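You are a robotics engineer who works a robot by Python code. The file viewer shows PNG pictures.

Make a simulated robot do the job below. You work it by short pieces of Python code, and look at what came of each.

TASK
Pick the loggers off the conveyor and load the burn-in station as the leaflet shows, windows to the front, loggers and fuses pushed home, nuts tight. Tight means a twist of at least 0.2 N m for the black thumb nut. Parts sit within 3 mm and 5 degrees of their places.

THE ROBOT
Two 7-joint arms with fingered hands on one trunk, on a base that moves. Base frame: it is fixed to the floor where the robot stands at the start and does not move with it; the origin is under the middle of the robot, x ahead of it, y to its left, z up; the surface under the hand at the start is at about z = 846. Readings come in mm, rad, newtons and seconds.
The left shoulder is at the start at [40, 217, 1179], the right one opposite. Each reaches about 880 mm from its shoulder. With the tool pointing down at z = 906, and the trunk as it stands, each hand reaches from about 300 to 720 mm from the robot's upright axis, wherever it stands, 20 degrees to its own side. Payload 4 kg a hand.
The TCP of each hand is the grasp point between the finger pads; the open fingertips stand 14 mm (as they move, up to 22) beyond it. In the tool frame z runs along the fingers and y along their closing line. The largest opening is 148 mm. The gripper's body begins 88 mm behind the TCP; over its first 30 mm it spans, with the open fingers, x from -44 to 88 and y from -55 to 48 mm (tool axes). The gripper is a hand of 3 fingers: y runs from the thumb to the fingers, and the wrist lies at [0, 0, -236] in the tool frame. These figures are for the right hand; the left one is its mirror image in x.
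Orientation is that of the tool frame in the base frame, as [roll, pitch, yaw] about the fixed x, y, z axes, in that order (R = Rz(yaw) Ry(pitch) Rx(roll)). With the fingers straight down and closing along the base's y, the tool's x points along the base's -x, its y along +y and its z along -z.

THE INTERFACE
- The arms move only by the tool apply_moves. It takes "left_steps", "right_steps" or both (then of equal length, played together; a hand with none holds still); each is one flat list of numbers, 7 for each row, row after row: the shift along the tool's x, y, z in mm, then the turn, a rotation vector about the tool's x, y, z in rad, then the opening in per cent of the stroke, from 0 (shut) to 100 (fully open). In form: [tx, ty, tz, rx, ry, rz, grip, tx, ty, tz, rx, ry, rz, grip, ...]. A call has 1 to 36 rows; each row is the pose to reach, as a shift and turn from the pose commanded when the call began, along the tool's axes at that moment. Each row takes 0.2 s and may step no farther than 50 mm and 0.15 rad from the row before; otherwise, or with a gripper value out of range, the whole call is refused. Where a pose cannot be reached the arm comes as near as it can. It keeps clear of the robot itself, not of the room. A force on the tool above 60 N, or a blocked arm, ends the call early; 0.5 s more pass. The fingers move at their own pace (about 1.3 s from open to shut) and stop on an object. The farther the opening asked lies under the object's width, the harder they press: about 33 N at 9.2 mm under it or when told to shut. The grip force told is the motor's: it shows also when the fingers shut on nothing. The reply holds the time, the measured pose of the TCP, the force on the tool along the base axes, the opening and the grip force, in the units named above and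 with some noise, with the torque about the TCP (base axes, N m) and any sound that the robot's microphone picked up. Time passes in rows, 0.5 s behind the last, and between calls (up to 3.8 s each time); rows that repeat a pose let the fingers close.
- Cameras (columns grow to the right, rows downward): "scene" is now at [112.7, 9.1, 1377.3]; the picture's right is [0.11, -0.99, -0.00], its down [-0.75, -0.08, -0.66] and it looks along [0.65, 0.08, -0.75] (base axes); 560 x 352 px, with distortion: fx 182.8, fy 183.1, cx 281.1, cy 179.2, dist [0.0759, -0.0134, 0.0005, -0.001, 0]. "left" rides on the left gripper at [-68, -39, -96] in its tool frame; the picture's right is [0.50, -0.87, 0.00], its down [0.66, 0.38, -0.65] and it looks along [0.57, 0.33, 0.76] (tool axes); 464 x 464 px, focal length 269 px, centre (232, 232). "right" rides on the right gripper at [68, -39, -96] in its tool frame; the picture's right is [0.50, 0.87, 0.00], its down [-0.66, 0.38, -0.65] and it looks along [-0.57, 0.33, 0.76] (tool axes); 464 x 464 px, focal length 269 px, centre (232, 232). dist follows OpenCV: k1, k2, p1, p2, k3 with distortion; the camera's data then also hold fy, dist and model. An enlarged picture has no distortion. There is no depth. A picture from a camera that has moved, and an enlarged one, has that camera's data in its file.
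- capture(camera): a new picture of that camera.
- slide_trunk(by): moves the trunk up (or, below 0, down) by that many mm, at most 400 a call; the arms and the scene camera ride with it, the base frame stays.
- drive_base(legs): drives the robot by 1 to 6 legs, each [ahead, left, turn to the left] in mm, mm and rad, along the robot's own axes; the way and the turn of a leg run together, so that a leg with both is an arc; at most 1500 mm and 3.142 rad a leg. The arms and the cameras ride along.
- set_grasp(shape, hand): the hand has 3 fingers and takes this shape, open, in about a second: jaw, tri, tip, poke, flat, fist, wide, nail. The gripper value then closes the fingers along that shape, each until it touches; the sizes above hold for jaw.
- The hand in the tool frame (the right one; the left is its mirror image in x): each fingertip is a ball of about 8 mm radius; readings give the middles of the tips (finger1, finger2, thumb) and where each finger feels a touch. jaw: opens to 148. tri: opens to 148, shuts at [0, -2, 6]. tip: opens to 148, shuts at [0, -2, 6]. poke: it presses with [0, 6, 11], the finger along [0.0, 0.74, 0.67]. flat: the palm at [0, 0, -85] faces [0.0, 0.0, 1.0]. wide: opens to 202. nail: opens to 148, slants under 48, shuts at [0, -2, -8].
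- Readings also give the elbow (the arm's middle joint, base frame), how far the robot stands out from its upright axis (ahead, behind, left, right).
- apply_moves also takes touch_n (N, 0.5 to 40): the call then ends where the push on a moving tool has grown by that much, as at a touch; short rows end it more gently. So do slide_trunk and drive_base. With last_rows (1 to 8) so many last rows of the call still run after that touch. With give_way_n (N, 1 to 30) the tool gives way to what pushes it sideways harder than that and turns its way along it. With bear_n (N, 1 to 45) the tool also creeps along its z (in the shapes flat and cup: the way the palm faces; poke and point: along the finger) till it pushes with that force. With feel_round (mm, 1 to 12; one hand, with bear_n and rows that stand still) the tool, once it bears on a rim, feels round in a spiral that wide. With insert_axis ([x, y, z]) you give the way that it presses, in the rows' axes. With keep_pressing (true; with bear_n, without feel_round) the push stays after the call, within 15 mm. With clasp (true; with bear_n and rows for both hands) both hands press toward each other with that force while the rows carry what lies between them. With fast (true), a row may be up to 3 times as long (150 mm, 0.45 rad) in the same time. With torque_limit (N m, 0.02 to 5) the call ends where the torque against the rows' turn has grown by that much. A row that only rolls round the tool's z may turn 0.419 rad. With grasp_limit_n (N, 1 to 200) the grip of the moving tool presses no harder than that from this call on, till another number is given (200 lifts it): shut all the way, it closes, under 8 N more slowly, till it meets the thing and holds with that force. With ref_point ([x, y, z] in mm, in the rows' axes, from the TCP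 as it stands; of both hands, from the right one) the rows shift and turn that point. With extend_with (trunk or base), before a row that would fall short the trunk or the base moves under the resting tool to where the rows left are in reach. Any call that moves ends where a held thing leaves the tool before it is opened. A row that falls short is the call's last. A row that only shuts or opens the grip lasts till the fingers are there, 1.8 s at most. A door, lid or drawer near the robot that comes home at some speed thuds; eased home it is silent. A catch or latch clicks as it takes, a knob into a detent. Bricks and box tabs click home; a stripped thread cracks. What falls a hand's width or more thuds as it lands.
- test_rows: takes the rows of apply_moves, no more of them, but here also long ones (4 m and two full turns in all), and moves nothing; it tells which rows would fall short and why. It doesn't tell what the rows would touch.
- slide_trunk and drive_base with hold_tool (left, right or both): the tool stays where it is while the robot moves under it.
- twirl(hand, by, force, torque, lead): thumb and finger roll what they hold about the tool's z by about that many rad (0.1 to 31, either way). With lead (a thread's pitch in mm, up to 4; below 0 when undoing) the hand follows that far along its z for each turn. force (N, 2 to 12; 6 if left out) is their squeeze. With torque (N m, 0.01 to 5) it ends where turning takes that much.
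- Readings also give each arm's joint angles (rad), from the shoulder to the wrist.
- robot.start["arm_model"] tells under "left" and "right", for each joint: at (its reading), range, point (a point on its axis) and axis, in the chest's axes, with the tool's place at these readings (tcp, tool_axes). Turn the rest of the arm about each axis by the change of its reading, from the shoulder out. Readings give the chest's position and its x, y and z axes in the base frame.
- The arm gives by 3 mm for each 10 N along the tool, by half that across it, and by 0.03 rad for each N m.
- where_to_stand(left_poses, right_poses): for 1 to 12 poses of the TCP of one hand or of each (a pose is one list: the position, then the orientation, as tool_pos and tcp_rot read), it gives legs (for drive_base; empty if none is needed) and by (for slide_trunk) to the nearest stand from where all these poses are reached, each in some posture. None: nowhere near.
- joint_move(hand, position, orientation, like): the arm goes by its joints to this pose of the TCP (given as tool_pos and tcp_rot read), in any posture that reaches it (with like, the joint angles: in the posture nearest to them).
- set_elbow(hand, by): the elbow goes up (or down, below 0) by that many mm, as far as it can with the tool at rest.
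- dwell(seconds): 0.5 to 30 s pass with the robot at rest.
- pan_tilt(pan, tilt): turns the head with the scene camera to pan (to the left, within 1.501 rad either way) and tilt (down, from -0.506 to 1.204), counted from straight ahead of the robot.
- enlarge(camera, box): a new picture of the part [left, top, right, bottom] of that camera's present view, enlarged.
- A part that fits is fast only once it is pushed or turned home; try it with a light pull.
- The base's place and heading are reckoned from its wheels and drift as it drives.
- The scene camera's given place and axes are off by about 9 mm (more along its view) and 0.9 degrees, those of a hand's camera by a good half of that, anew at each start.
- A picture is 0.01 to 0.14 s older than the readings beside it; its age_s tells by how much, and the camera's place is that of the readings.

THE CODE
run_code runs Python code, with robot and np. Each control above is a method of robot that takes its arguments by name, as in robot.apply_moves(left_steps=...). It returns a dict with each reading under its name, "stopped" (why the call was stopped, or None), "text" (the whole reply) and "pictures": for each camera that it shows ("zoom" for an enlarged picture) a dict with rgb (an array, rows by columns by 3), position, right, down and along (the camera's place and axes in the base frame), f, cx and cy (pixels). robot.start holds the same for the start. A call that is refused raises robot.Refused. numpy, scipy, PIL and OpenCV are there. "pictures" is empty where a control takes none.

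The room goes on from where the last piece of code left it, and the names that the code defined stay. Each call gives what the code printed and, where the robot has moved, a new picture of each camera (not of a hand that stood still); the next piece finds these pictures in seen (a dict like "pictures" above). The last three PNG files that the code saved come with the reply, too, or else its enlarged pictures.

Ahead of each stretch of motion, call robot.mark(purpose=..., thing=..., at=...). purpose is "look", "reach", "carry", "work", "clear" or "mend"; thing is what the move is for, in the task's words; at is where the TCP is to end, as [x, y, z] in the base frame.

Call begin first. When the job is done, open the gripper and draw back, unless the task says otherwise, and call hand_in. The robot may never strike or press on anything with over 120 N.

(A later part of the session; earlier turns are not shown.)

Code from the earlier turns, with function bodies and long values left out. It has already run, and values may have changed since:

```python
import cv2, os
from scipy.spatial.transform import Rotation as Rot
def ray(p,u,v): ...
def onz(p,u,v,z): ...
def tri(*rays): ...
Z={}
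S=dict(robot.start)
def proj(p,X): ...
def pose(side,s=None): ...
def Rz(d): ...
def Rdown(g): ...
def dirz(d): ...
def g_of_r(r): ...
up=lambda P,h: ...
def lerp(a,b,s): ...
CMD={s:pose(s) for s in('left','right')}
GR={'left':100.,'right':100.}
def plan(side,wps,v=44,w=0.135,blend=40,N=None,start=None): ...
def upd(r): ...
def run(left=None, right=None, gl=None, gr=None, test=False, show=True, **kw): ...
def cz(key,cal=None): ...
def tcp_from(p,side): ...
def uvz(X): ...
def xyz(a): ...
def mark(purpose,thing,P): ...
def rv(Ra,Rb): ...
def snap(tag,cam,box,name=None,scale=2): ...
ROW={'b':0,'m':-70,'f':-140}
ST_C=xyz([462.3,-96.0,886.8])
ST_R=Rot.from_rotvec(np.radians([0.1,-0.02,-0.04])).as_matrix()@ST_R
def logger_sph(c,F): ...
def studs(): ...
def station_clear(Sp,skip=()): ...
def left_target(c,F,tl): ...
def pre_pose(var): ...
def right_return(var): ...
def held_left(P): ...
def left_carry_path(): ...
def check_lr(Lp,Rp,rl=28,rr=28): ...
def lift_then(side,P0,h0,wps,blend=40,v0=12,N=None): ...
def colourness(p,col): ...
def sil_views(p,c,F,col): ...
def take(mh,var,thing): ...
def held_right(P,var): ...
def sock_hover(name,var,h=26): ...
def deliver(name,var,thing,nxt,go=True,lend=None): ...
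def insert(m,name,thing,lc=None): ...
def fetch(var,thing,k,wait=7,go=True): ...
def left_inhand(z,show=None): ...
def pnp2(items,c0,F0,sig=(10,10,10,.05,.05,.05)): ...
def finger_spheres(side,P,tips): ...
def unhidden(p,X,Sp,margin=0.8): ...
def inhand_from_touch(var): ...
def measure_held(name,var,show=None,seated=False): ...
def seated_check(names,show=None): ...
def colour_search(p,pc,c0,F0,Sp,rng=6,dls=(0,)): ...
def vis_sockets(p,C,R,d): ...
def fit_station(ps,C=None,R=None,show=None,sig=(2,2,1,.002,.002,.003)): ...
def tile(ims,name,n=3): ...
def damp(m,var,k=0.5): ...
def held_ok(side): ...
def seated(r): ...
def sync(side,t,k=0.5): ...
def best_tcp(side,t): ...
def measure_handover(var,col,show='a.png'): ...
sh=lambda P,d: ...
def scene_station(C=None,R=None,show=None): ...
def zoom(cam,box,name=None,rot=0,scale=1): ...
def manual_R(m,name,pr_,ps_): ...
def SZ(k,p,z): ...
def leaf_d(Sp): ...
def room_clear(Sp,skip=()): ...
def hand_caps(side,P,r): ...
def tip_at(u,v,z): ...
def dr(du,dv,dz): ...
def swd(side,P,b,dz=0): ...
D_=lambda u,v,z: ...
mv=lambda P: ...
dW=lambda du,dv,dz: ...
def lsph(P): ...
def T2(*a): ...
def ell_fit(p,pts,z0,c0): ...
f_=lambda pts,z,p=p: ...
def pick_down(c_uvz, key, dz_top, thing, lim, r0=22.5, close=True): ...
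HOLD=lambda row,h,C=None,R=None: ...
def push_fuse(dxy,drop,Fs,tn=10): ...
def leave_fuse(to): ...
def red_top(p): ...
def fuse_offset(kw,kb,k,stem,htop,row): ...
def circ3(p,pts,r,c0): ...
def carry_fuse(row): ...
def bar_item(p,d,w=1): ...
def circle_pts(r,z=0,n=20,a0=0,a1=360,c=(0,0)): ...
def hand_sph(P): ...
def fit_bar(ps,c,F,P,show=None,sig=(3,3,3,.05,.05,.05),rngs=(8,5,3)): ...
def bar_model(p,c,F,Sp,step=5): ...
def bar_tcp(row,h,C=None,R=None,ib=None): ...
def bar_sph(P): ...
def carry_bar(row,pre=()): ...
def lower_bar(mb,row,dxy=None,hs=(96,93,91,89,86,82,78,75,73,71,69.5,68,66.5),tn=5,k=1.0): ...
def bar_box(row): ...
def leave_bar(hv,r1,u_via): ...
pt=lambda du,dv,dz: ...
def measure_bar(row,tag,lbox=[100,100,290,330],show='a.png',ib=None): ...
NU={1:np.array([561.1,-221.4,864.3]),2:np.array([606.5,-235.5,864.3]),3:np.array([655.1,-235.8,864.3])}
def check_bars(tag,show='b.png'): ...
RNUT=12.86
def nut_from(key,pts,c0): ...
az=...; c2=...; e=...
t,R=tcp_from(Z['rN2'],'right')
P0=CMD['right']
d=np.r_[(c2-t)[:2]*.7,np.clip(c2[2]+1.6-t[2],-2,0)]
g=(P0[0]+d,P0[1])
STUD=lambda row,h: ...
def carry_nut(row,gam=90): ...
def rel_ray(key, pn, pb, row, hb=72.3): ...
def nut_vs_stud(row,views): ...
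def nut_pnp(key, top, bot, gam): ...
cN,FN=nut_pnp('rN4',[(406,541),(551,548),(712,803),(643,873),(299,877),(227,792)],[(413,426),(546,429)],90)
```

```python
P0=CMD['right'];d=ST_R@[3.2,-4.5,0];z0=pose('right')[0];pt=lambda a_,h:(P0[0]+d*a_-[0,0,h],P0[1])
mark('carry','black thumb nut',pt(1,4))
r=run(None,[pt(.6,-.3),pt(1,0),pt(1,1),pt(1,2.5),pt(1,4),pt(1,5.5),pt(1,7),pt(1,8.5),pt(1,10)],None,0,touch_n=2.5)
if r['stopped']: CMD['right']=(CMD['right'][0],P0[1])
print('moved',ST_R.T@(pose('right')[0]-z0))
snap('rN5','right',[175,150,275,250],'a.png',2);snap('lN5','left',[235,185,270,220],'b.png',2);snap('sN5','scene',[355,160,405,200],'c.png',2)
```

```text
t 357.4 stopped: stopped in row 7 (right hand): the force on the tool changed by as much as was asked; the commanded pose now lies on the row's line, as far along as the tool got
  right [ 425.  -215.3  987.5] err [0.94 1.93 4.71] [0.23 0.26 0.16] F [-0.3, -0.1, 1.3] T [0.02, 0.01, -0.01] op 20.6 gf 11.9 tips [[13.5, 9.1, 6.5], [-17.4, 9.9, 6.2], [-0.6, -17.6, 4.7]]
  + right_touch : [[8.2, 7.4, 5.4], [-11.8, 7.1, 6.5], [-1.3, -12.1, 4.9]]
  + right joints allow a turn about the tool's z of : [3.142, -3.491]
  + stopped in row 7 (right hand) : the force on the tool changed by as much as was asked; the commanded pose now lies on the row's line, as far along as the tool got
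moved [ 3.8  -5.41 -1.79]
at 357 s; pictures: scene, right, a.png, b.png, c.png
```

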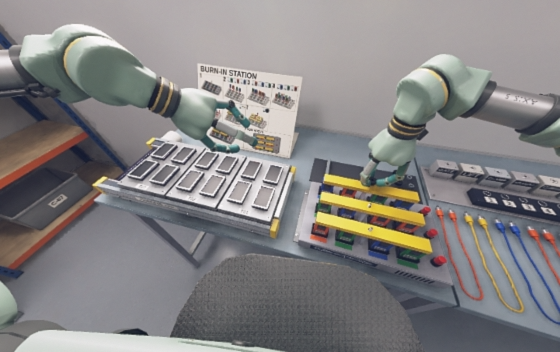

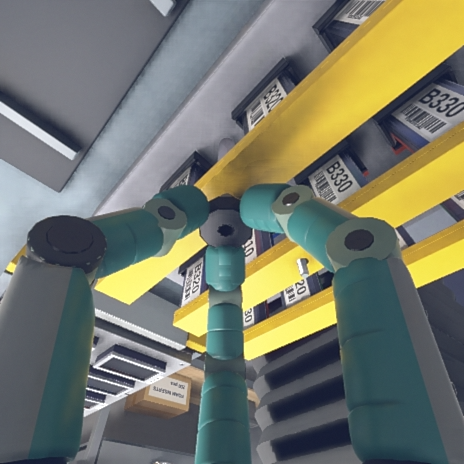

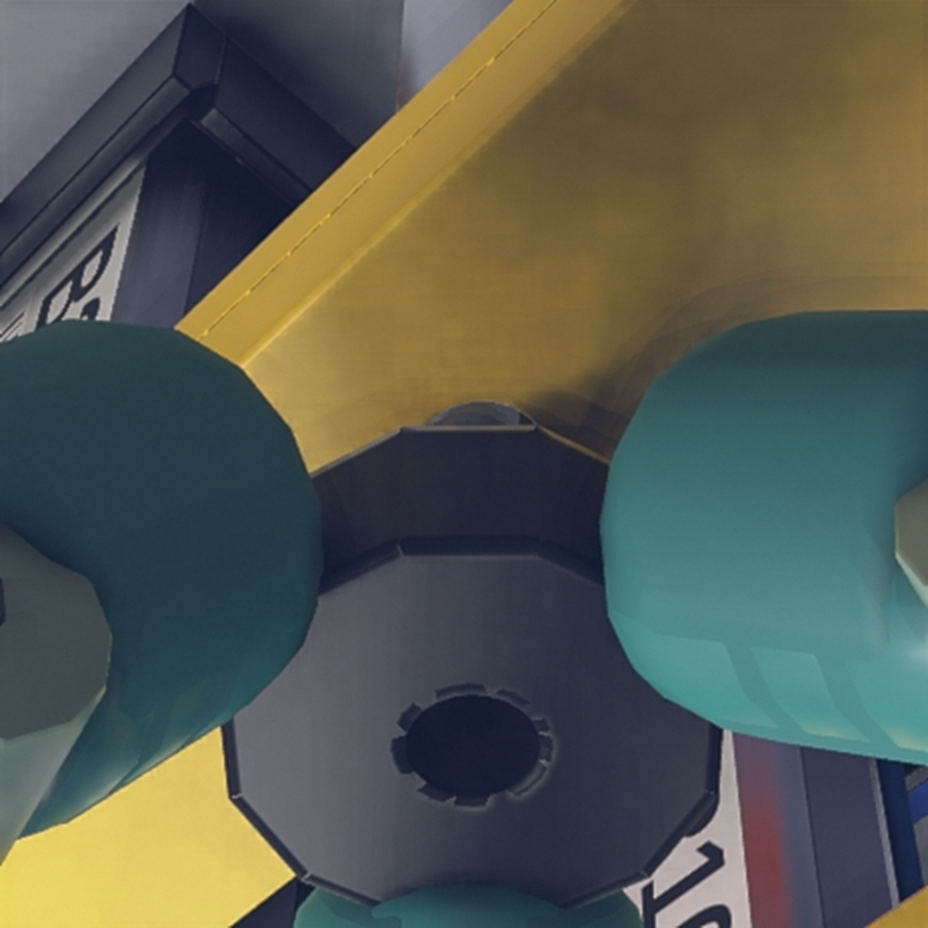

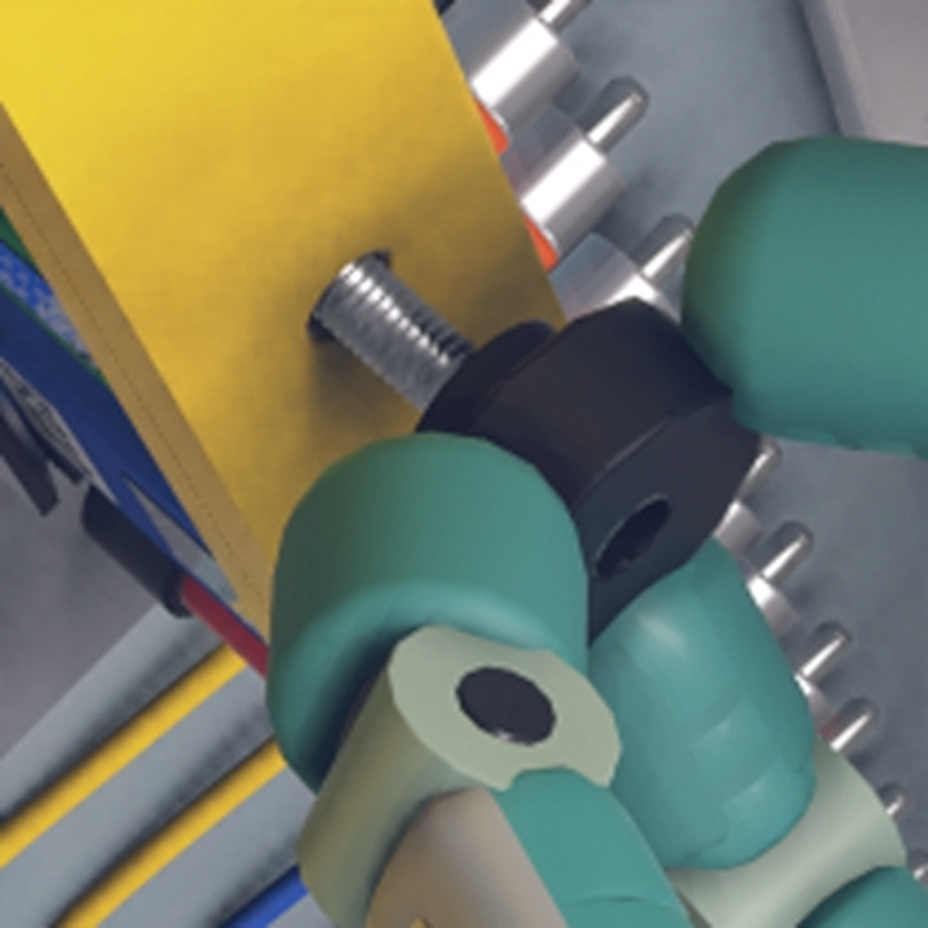

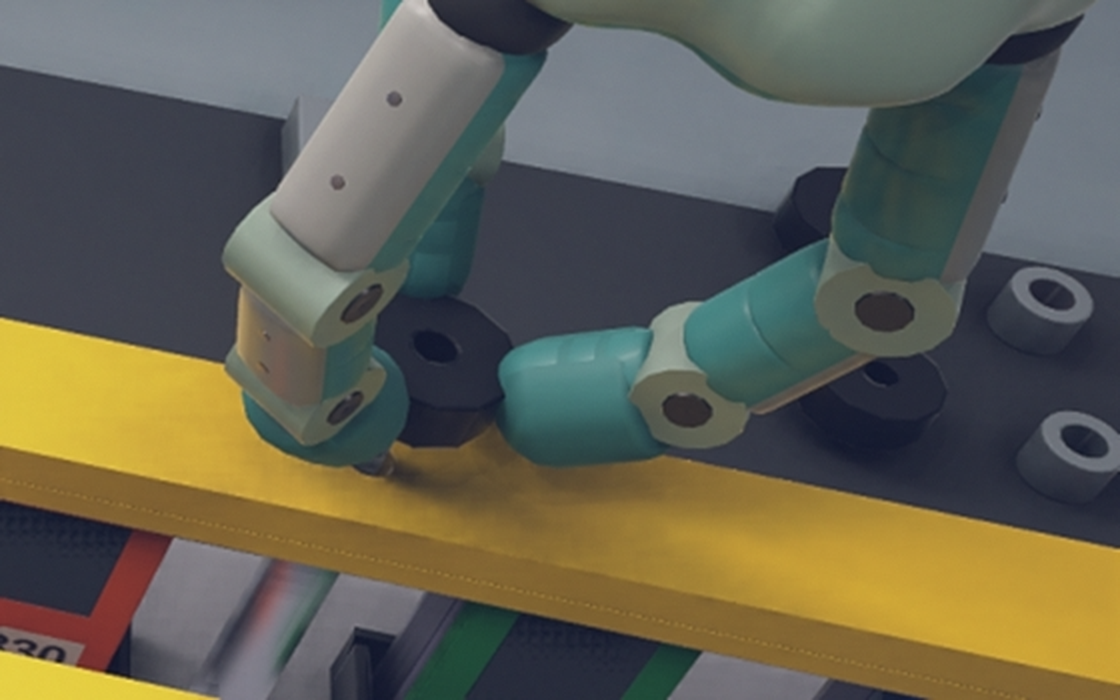

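```python
X=nut_vs_stud('b',[('rN5',(472,747),(473,464)),('lN5',(632,536),(351,299)),('sN5',(436,347),(370,461))])
t,R=tcp_from(Z['rN5'],'right');print(uvz(t),uvz(pose('right')[0]),uvz(CMD['right'][0]))
```

```text
shifts [[0.2, -1.3, -0.8], [0.5, -0.1, 0.0], [-1.1, -0.4, -0.7]]
[0, 1] [ 0.79 -0.87 99.05] [0.25 0.25]
[0, 2] [ 1.01 -0.86 99.61] [0.39 0.39]
[1, 2] [ 1.18 -0.56 99.29] [0.31 0.31]
[0, 1, 2] [ 1.   -0.77 99.29] [0.43 0.31 0.47]
[464.9  -97.94 988.82] [466.24 -97.97 987.5 ] [466.24 -97.97 987.5 ]
at 357 s; pictures: none, as the robot has not moved
```

```python
P0=CMD['right'];d=ST_R@[-1.0,.8,0];z0=pose('right')[0];P1=(P0[0]+d,P0[1])
mark('work','black thumb nut',P1)
r=run(None,[P1,P1,P1],None,0,bear_n=3)
print('moved',ST_R.T@(pose('right')[0]-z0));print(r['text'][-500:])
snap('lN6','left',[235,185,270,220],'b.png',2);snap('rN6','right',[175,150,275,250],'a.png',2)
```

```text
t 358.1 stopped: None
  right [ 424.1 -214.   986.5] err [-0.14  0.27 -1.  ] [0.23 0.26 0.16] F [0.4, -0.1, -0.2] T [0.0, 0.03, -0.01] op 21.2 gf 12.1 tips [[14.3, 6.6, 4.7], [-16.9, 10.5, 5.0], [-0.6, -17.6, 4.7]]
  + left_mean force : [0.31, 0.24, 0.0]
  + right_mean force : [-0.05, -0.11, 0.36]
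  + right_touch : [[9.7, 5.8, 5.4], [-11.1, 8.6, 5.0], [-1.8, -12.2, 4.4]]
  + right joints allow a turn about the tool's z of : [3.142, -3.491]
moved [-1.2   1.03 -1.  ]
[-11.1, 8.6, 5.0], [-1.8, -12.2, 4.4]]
right_joint angles: [1.658, 0.728, -1.532, 1.885, -2.142, 2.009, 0.391]
right_elbow: [257.9, -440.6, 1202.2]
right joints allow a turn about the tool's z of: [3.142, -3.491]
trunk travel left (down, up): [-347.0, 158.0]
robot x, y, heading: [-27.1, 25.8, -0.103]
stands out: [541.0, 276.0, 601.0, 501.0]
chest position: [-20.9, 26.8, 1176.0]
chest axes: [[0.9948, -0.102, -0.0042], [0.102, 0.9948, -0.0005], [0.0042, 0.0001, 1.0]]
head pan, tilt: [0.113, 0.846]
at 358 s; pictures: scene, b.png, a.png
```

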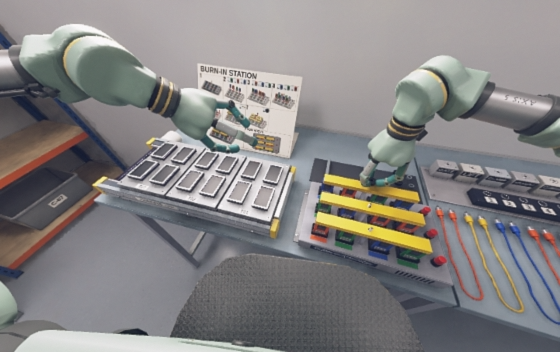

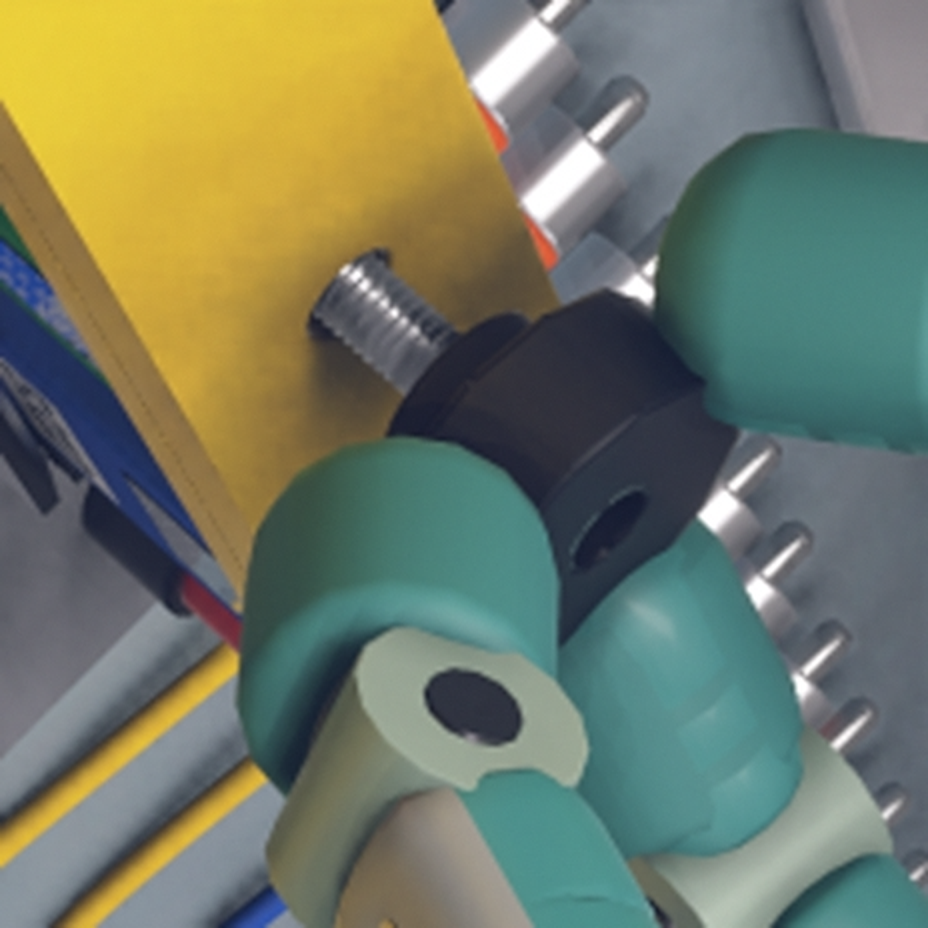

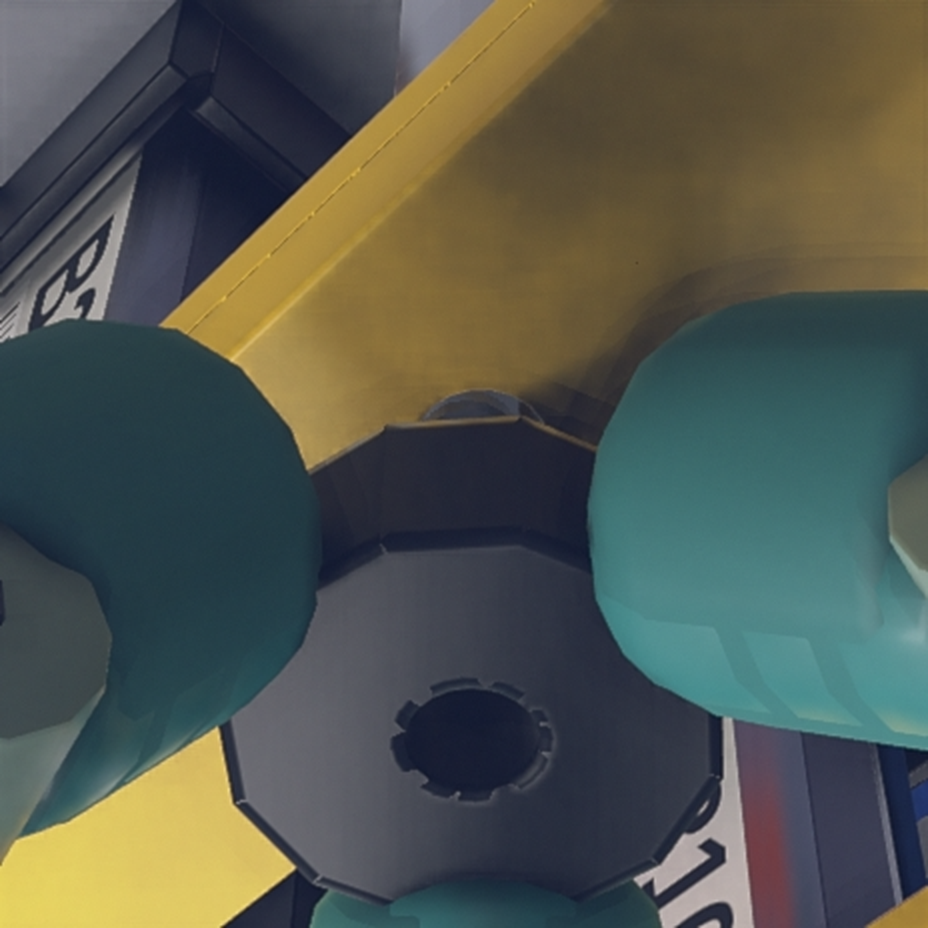

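```python
def turn_rows(P0,ax_tool,total,step=.145,still=1):
    ax=P0[0]+P0[1]@ax_tool;n=int(np.ceil(total/step));out=[P0]*still
    for i in range(1,n+1):
        Rr=Rz(-np.degrees(total*i/n));out.append((ax+Rr@(P0[0]-ax),Rr@P0[1]))
    return out
P0=CMD['right'];z0=pose('right')[0];Rp=turn_rows(P0,np.array([-1.7,1.4,8]),2.6,still=2)
rt=run(None,Rp,None,0,test=True)
r=run(None,Rp,None,0,bear_n=3,torque_limit=.12)
print('moved',ST_R.T@(pose('right')[0]-z0))
snap('lN7','left',[235,185,270,220],'b.png',2);snap('rN7','right',[175,150,275,250],'a.png',2)
```

```text
every row is in reach
t 362.7 stopped: None
  right [ 419.6 -212.   980. ] err [-0.93 -0.47 -6.5 ] [-0.14  0.12 -0.24] F [3.4, 0.3, 3.4] T [-0.02, -0.01, 0.03] op 20.5 gf 11.7 tips [[14.1, 8.4, 4.7], [-17.6, 10.8, 5.4], [0.0, -15.9, 4.9]]
  + right_touch : [[9.8, 7.0, 5.4], [-12.0, 8.1, 4.9], [-2.0, -9.6, 5.2]]
  + right joints allow a turn about the tool's z of : [0.524, -6.109]
moved [-4.86  0.78 -6.5 ]
at 363 s; pictures: scene, right, b.png, a.png
```

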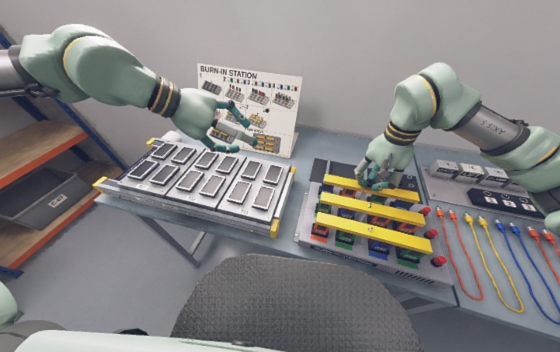

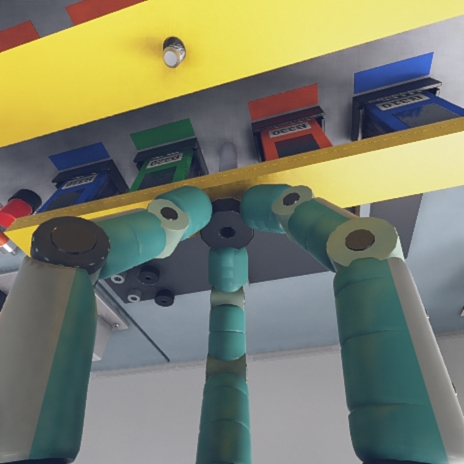

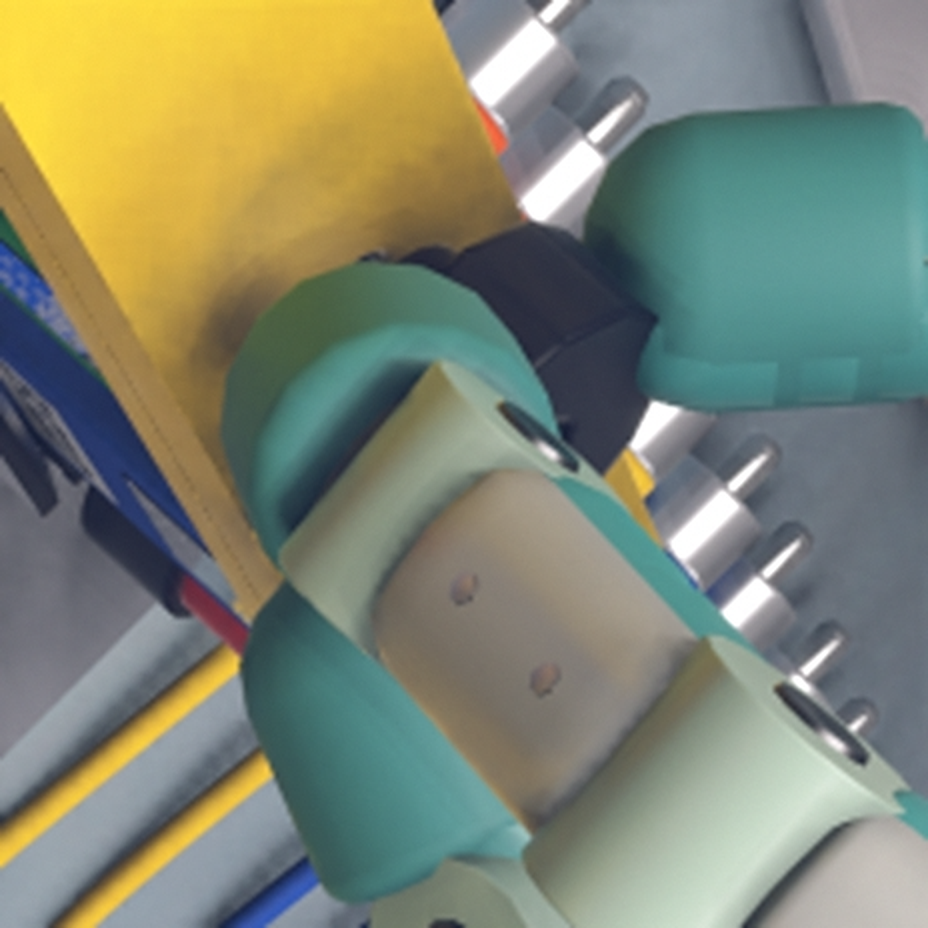

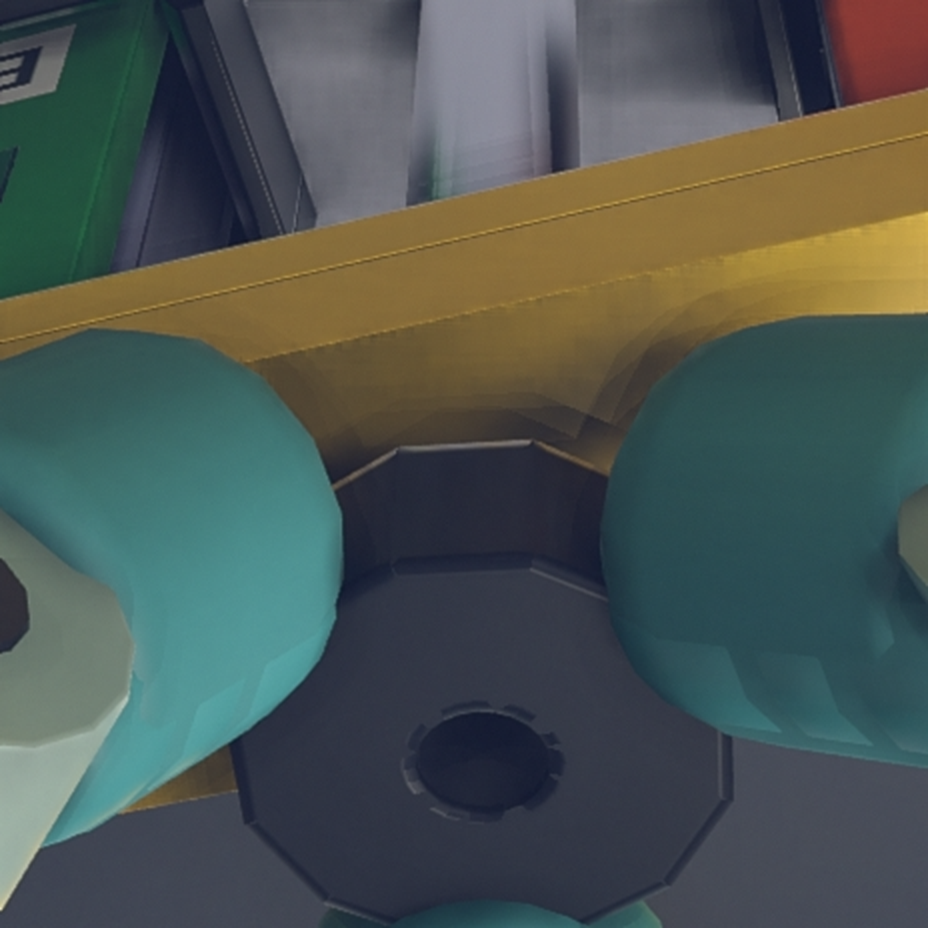

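```python
cN,FN=nut_pnp('rN7',[(393,559),(530,554),(733,798),(671,889),(325,903),(245,824)],[(398,447),(532,440)],90-149+3)
t,R=tcp_from(Z['rN7'],'right');print('by the hand',ST_R.T@(cN-STUD('b',0)),'tcp',ST_R.T@(t-STUD('b',0)),ST_R.T@(pose('right')[0]-STUD('b',0)))
Tt=np.array(S['right_fingertips']);rr=np.linalg.norm(Tt[:,:2],axis=1);ctr=2/3*(rr[:,None]*np.array([dirz(x)[:2] for x in(30,150,270)])).sum(0);print('by fingers',ctr,R@np.r_[ctr,0],cN-t)
print(np.degrees(Rot.from_matrix(pose('right')[1]@Rdown(-59).T).as_rotvec()))
```

```text
pnp 26.5 in tool [-0.74  0.76 -1.01] axis leans [ 3.84 -2.8 ] in tool [-5.04  0.74]
by the hand [-0.92  0.93 93.42] tcp [-1.98  0.9  92.4 ] [-2.14 -0.   93.2 ]
by fingers [-2.45  1.75] [ 2.76 -1.19  0.02] [ 1.03 -0.24  1.02]
[-0.2  -0.23 -0.05]
at 363 s; pictures: none, as the robot has not moved
```

```python
def finger_centre():
    Tt=np.array(S['right_fingertips']);rr=np.linalg.norm(Tt[:,:2],axis=1);return 2/3*(rr[:,None]*np.array([dirz(x)[:2] for x in(30,150,270)])).sum(0)
def nut_pnp(key,top,bot,ctr=None):
    p=cz(key);t,R=tcp_from(Z[key],'right');c0=t+R@np.r_[finger_centre() if ctr is None else ctr,1.5];best=None
    V=lambda k,z:np.r_[RNUT*dirz(15+30*k)[:2],z]
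    for gam in range(0,30,5):
        F0=Rz(gam);X=[];uv=[]
        for pts,z in((top,0),(bot,-9.8)):
            for q in pts:
                k=min(range(12),key=lambda k:np.linalg.norm(proj(p,c0+F0@V(k,z))[0]*2-q));X.append(V(k,z));uv.append(q)
        c,F,e=pnp2([(p,X,uv,1)],c0,F0,sig=(5,5,5,.1,.1,.2))
        if best is None or (e**2).sum()<(best[2]**2).sum(): best=(c,F,e)
    c,F,e=best;n=ST_R.T@F[:,2]
    print('pnp',np.abs(e).max().round(1),'in tool',R.T@(c-t),'axis leans',np.degrees(n[:2]),'yaw',rv(F,np.eye(3))[2]);return c,F
cN,FN=nut_pnp('rN7',[(393,559),(530,554),(733,798),(671,889),(325,903),(245,824)],[(398,447),(532,440)])
print('by the hand',ST_R.T@(cN-STUD('b',0)),cN-t)
```

```text
pnp 1.4 in tool [-1.97  2.22  0.53] axis leans [-1.63  0.19] yaw 4.974389185743838
by the hand [ 0.99  1.12 91.88] [ 2.92 -0.54 -0.52]
at 363 s; pictures: none, as the robot has not moved
```

```python
P0=CMD['right'];P1=(P0[0]+[3.0,-.6,1.5],P0[1])
mark('work','black thumb nut',P1)
r=run(None,[(P0[0]+[.8,-.2,.5],P0[1]),P1,P1],None,g_of_r(22.5),grasp_limit_n=200)
snap('rN8','right',[175,150,275,250],'a.png',2);snap('sN8','scene',[355,160,405,200])
z0=pose('right')
r=robot.twirl(hand='right',by=6.28,force=6,torque=0.12,lead=1.25);upd(r);print(r['text'][:1500]);print({k:v for k,v in r.items() if k not in robot.start})
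print(pose('right')[0]-z0[0],rv(pose('right')[1],z0[1]))
snap('rN9','right',[175,150,275,250],'b.png',2);snap('sN9','scene',[355,160,405,200],'c.png',2)
```

```text
t 365.0 stopped: None
  right [ 422.9 -212.   980.3] err [ 0.3  0.6 -1.2] [-0.06  0.11 -0.  ] F [0.6, 0.5, 0.1] T [0.0, 0.01, -0.01] op 30.1 gf 0.0 tips [[18.7, 12.4, 6.5], [-18.8, 11.4, 6.2], [-0.2, -22.3, 5.2]]
  + right joints allow a turn about the tool's z of : [0.524, -6.109]
time_s: 392.7
left_tool_pos: [449.9, 132.4, 1102.0]
left_tcp_rot: [-2.568, -0.616, -1.971]
left_ft_force: [-0.5, -0.6, 0.3]
left_mean force: [-0.08, -0.05, 0.04]
left_ft_torque: [0.01, 0.01, -0.01]
left_opening: 55.2
left_gripper_force: 0.1
left_shape: jaw
left_fingertips: [[-31.1, 18.2, 5.7], [30.7, 17.5, 6.1], [-0.1, -36.7, 6.1]]
left_joint angles: [2.11, 1.098, -1.918, 2.206, -1.559, 0.845, 0.747]
left_elbow: [237.5, 534.8, 1267.1]
right_tool_pos: [422.4, -212.5, 977.6]
right_tcp_rot: [-3.135, 0.007, 2.116]
right_ft_force: [-0.1, 0.9, 0.4]
right_mean force: [-0.17, 0.37, 0.37]
right_ft_torque: [0.0, 0.02, 0.01]
right_opening: 31.3
right_gripper_force: 0.0
right_shape: tip
right_fingertips: [[22.1, 11.7, 6.0], [-21.6, 12.5, 5.8], [0.2, -23.1, 6.4]]
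right_joint angles: [1.428, 0.689, -1.236, 1.899, -2.475, 2.34, 2.812]
right_elbow: [265.9, -432.8, 1144.9]
trunk travel left (down, up): [-347.0, 158.0]
robot x, y, heading: [-27.1, 25.8, -0.103]
stands out: [535.0, 276.0, 601.0, 499.0]
chest position: [-22.3, 26.0, 1175.3]
chest axes: [[0.9948, -0.102, -0.0041], [0.102, 0.9948, -0.0005], [0.0042, 0.0001, 1.0]]
head pan, tilt: [0.113, 0.846]
fingers rolled: 6.283
strokes: 3
{'left_mean force': [-0.08, -0.05, 0.04], 'right_mean force': [-0.17, 0.37, 0.37], 'fingers rolled': 6.283, 'strokes': 3}
[-0.5 -0.5 -2.7] [-0.28  0.24  0.28]
at 393 s; pictures: scene, right, a.png, b.png, c.png
```

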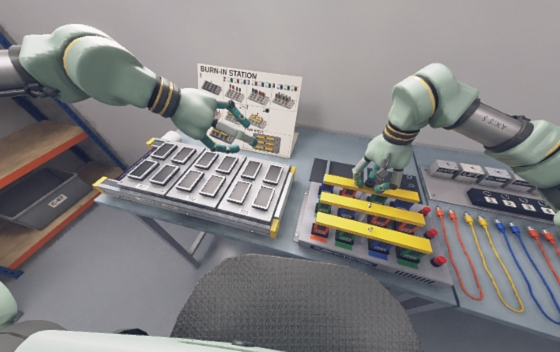

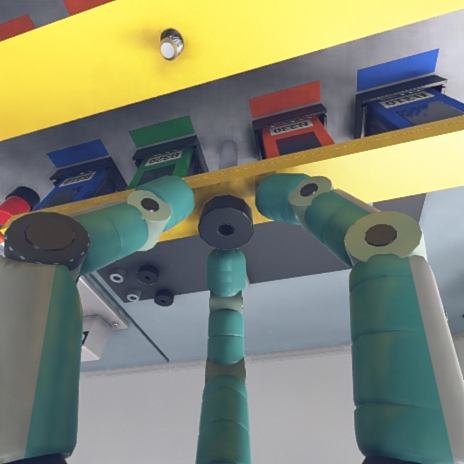

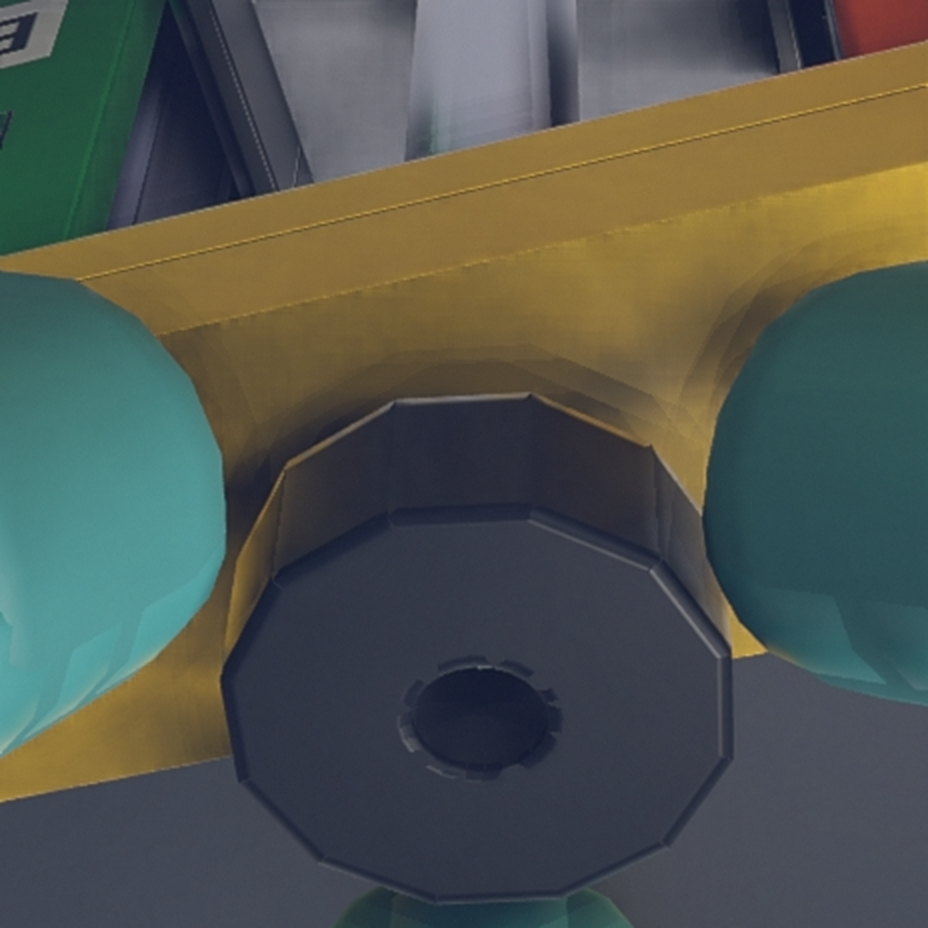

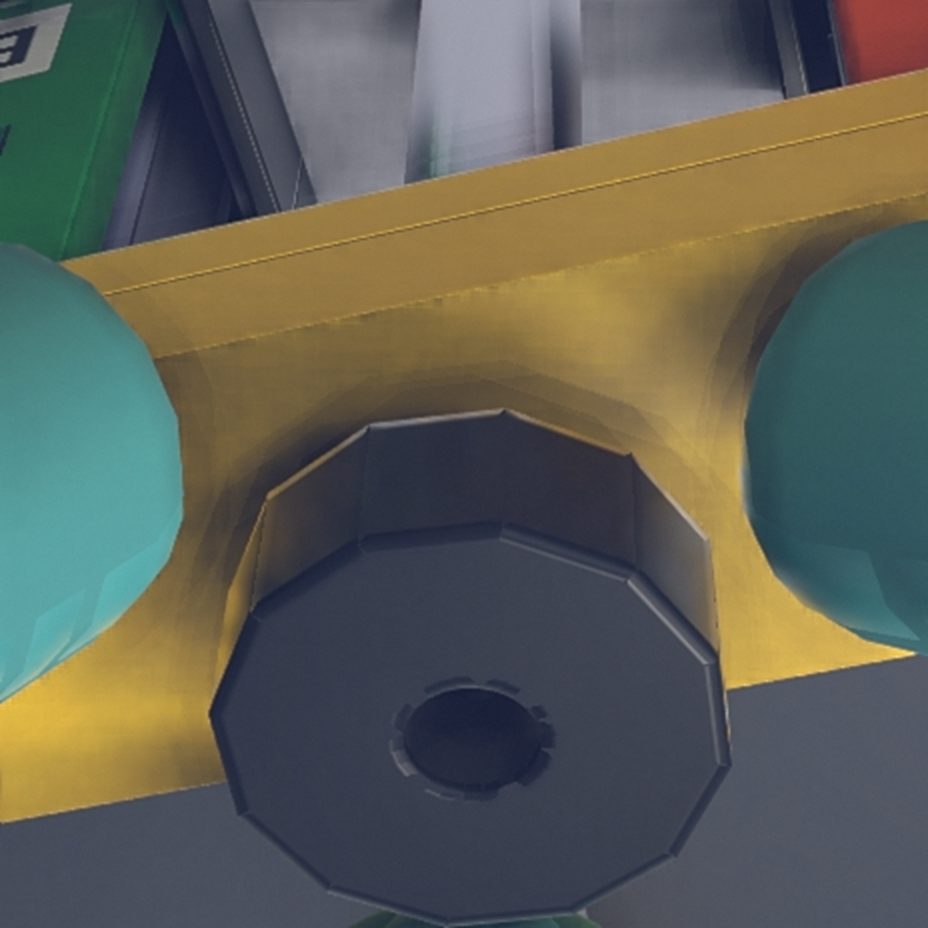

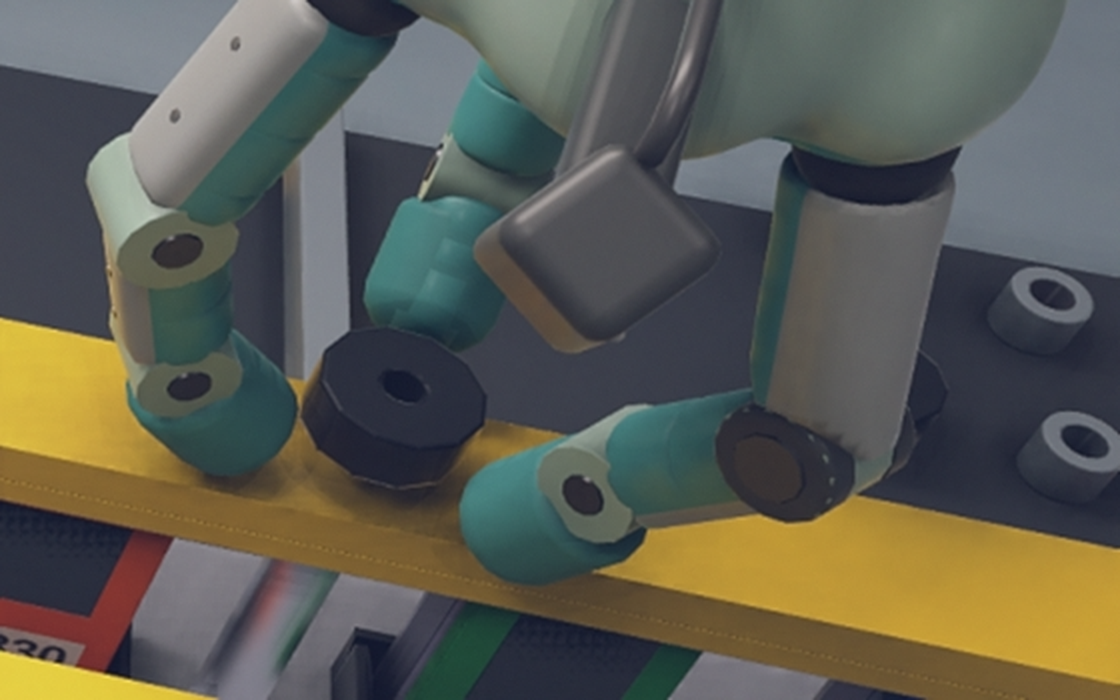

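```python
tile([cv2.resize(Z[k]['rgb'][140:270,130:280],None,fx=5,fy=5,interpolation=cv2.INTER_CUBIC) for k in('sN8','sN9')],'a.png',2)
for key,top,bot in(('rN8',[(391,511),(530,505),(657,561),(731,655),(733,757),(668,847),(564,897),(436,903),(318,861),(238,781),(221,681),(270,577)],[(395,401),(531,393),(652,445),(284,469)]),
  ('rN9',[(359,537),(502,522),(635,569),(718,660),(731,765),(677,857),(575,912),(450,926),(326,890),(238,815),(208,714),(251,608)],[(368,426),(504,409),(631,455),(707,539),(266,497)])):
    cN,FN=nut_pnp(key,top,bot,[0,0]);p=cz(key)
    # height over the bar, with the nut on the stud's axis and the bar's near edge as the mark
    e1=onz(p,*(np.array([(160,333),(155,357)][key=='rN9'])+.5)/2,STUD('b',72.3)[2]);e2=onz(p,*(np.array([(900,168),(900,200)][key=='rN9'])+.5)/2,STUD('b',72.3)[2])
    print(key,ST_R.T@(cN-STUD('b',0)),'edge',ST_R.T@(e1-STUD('b',0)),ST_R.T@(e2-STUD('b',0)),'tcp',ST_R.T@(tcp_from(Z[key],'right')[0]-STUD('b',0)))
ps=cz('sN9');print('scene px per mm of height',(proj(ps,STUD('b',90))-proj(ps,STUD('b',91)))*5)
```

```text
pnp 2.4 in tool [0.16 0.86 0.81] axis leans [-0.68  0.32] yaw 4.56881249986584
rN8 [-0.01  2.39 91.61] edge [-14.17 -11.53  72.32] [-13.94  27.61  72.25] tcp [-0.5   1.67 92.42]
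pnp 1.6 in tool [-0.22  0.66 -0.45] axis leans [-1.05  0.46] yaw 9.49240578878158
rN9 [ 0.74  1.25 91.01] edge [-13.09 -12.73  72.32] [-12.89  26.27  72.25] tcp [ 0.13  0.92 90.56]
scene px per mm of height [[-5.81 10.06]]
at 393 s; pictures: a.png
```

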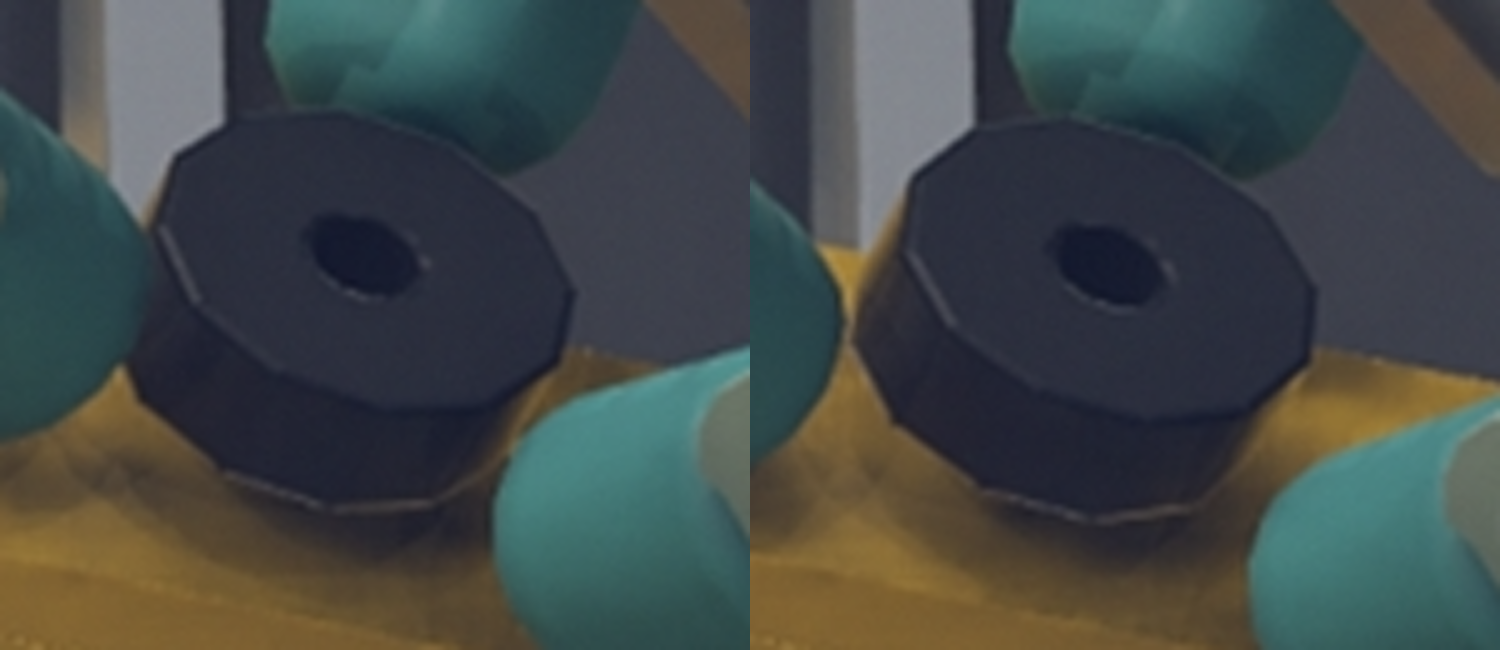

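```python
def roll_call(angles,grips,dz=0,dxy=(0,0),**kw):
    # rows that only roll round the tool's z (clockwise from above is positive); a shift, if any, goes with the first row
    P0=CMD['right'];sft=P0[1].T@np.r_[dxy,-dz];st=[]
    for a_,g_ in zip(angles,grips):
        w=(a_+np.pi)%(2*np.pi)-np.pi;st+=[float(sft[0]),float(sft[1]),float(sft[2]),0.,0.,float(w),float(g_)]
    r=robot.apply_moves(right_steps=st,**kw);upd(r);GR['right']=grips[-1]
    CMD['right']=(P0[0]+np.r_[dxy,-dz],P0[1]@Rot.from_rotvec([0,0,angles[-1]]).as_matrix())
    p,R=pose('right');gam=np.degrees(np.arctan2(*(-R[:2,1])[::-1]))+90
    print('t',r['time_s'],r['stopped'],'| pos',ST_R.T@(p-STUD(NROW,0)),'gam %.1f'%gam,'F',S['right_ft_force'],'T',S['right_ft_torque'],'gf',S['right_gripper_force'],'tips',S['right_fingertips'],'room',S["right joints allow a turn about the tool's z of"],r.get('heard') or '')
    if r['stopped']: CMD['right']=(CMD['right'][0],R)
    return r
def ramp(total,step=.41):
    n=int(np.ceil(abs(total)/step))+1;w=np.ones(n);w[0]=w[-1]=.5;return list(np.cumsum(w)/w.sum()*total)
GO=g_of_r(24)
def regrip(back,dz=0,dxy=(0,0),lim=12,opened=False):
    A=([] if opened and dz==0 and not np.any(dxy) else [0.])+ramp(-back);A+=[A[-1]]
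    return roll_call(A,[GO]*(len(A)-1)+[0],dz,dxy,grasp_limit_n=lim)
def stroke(total=2*np.pi,tl=.08,step=.41):
    A=ramp(total,step);return roll_call(A,[0]*len(A),torque_limit=tl)
NROW='b';CMD['right']=(pose('right')[0],Rdown(-58.8))
mark('work','black thumb nut',CMD['right'])
r=regrip(np.radians(338.5),opened=True)
snap('rN10','right',[175,150,275,250],'a.png',2)
if held_ok('right'): r=stroke()
snap('rN11','right',[175,150,275,250],'b.png',2)
```

```text
t 397.2 None | pos [ 1.26  0.06 91.2 ] gam -80.6 F [-0.3, 0.1, 0.2] T [0.01, -0.02, 0.0] gf 8.7 tips [[16.1, 8.8, 5.4], [-16.3, 9.5, 5.2], [0.1, -17.7, 5.7]] room [6.283, -0.175] 
t 401.2 None | pos [ 0.77 -0.07 90.6 ] gam -80.8 F [-2.4, -1.5, -0.3] T [-0.01, 0.05, 0.03] gf 11.7 tips [[14.8, 10.4, 4.7], [-16.3, 9.5, 5.2], [-0.3, -16.1, 6.1]] room [0.0, -6.283]
at 401 s; pictures: scene, right, a.png, b.png
```

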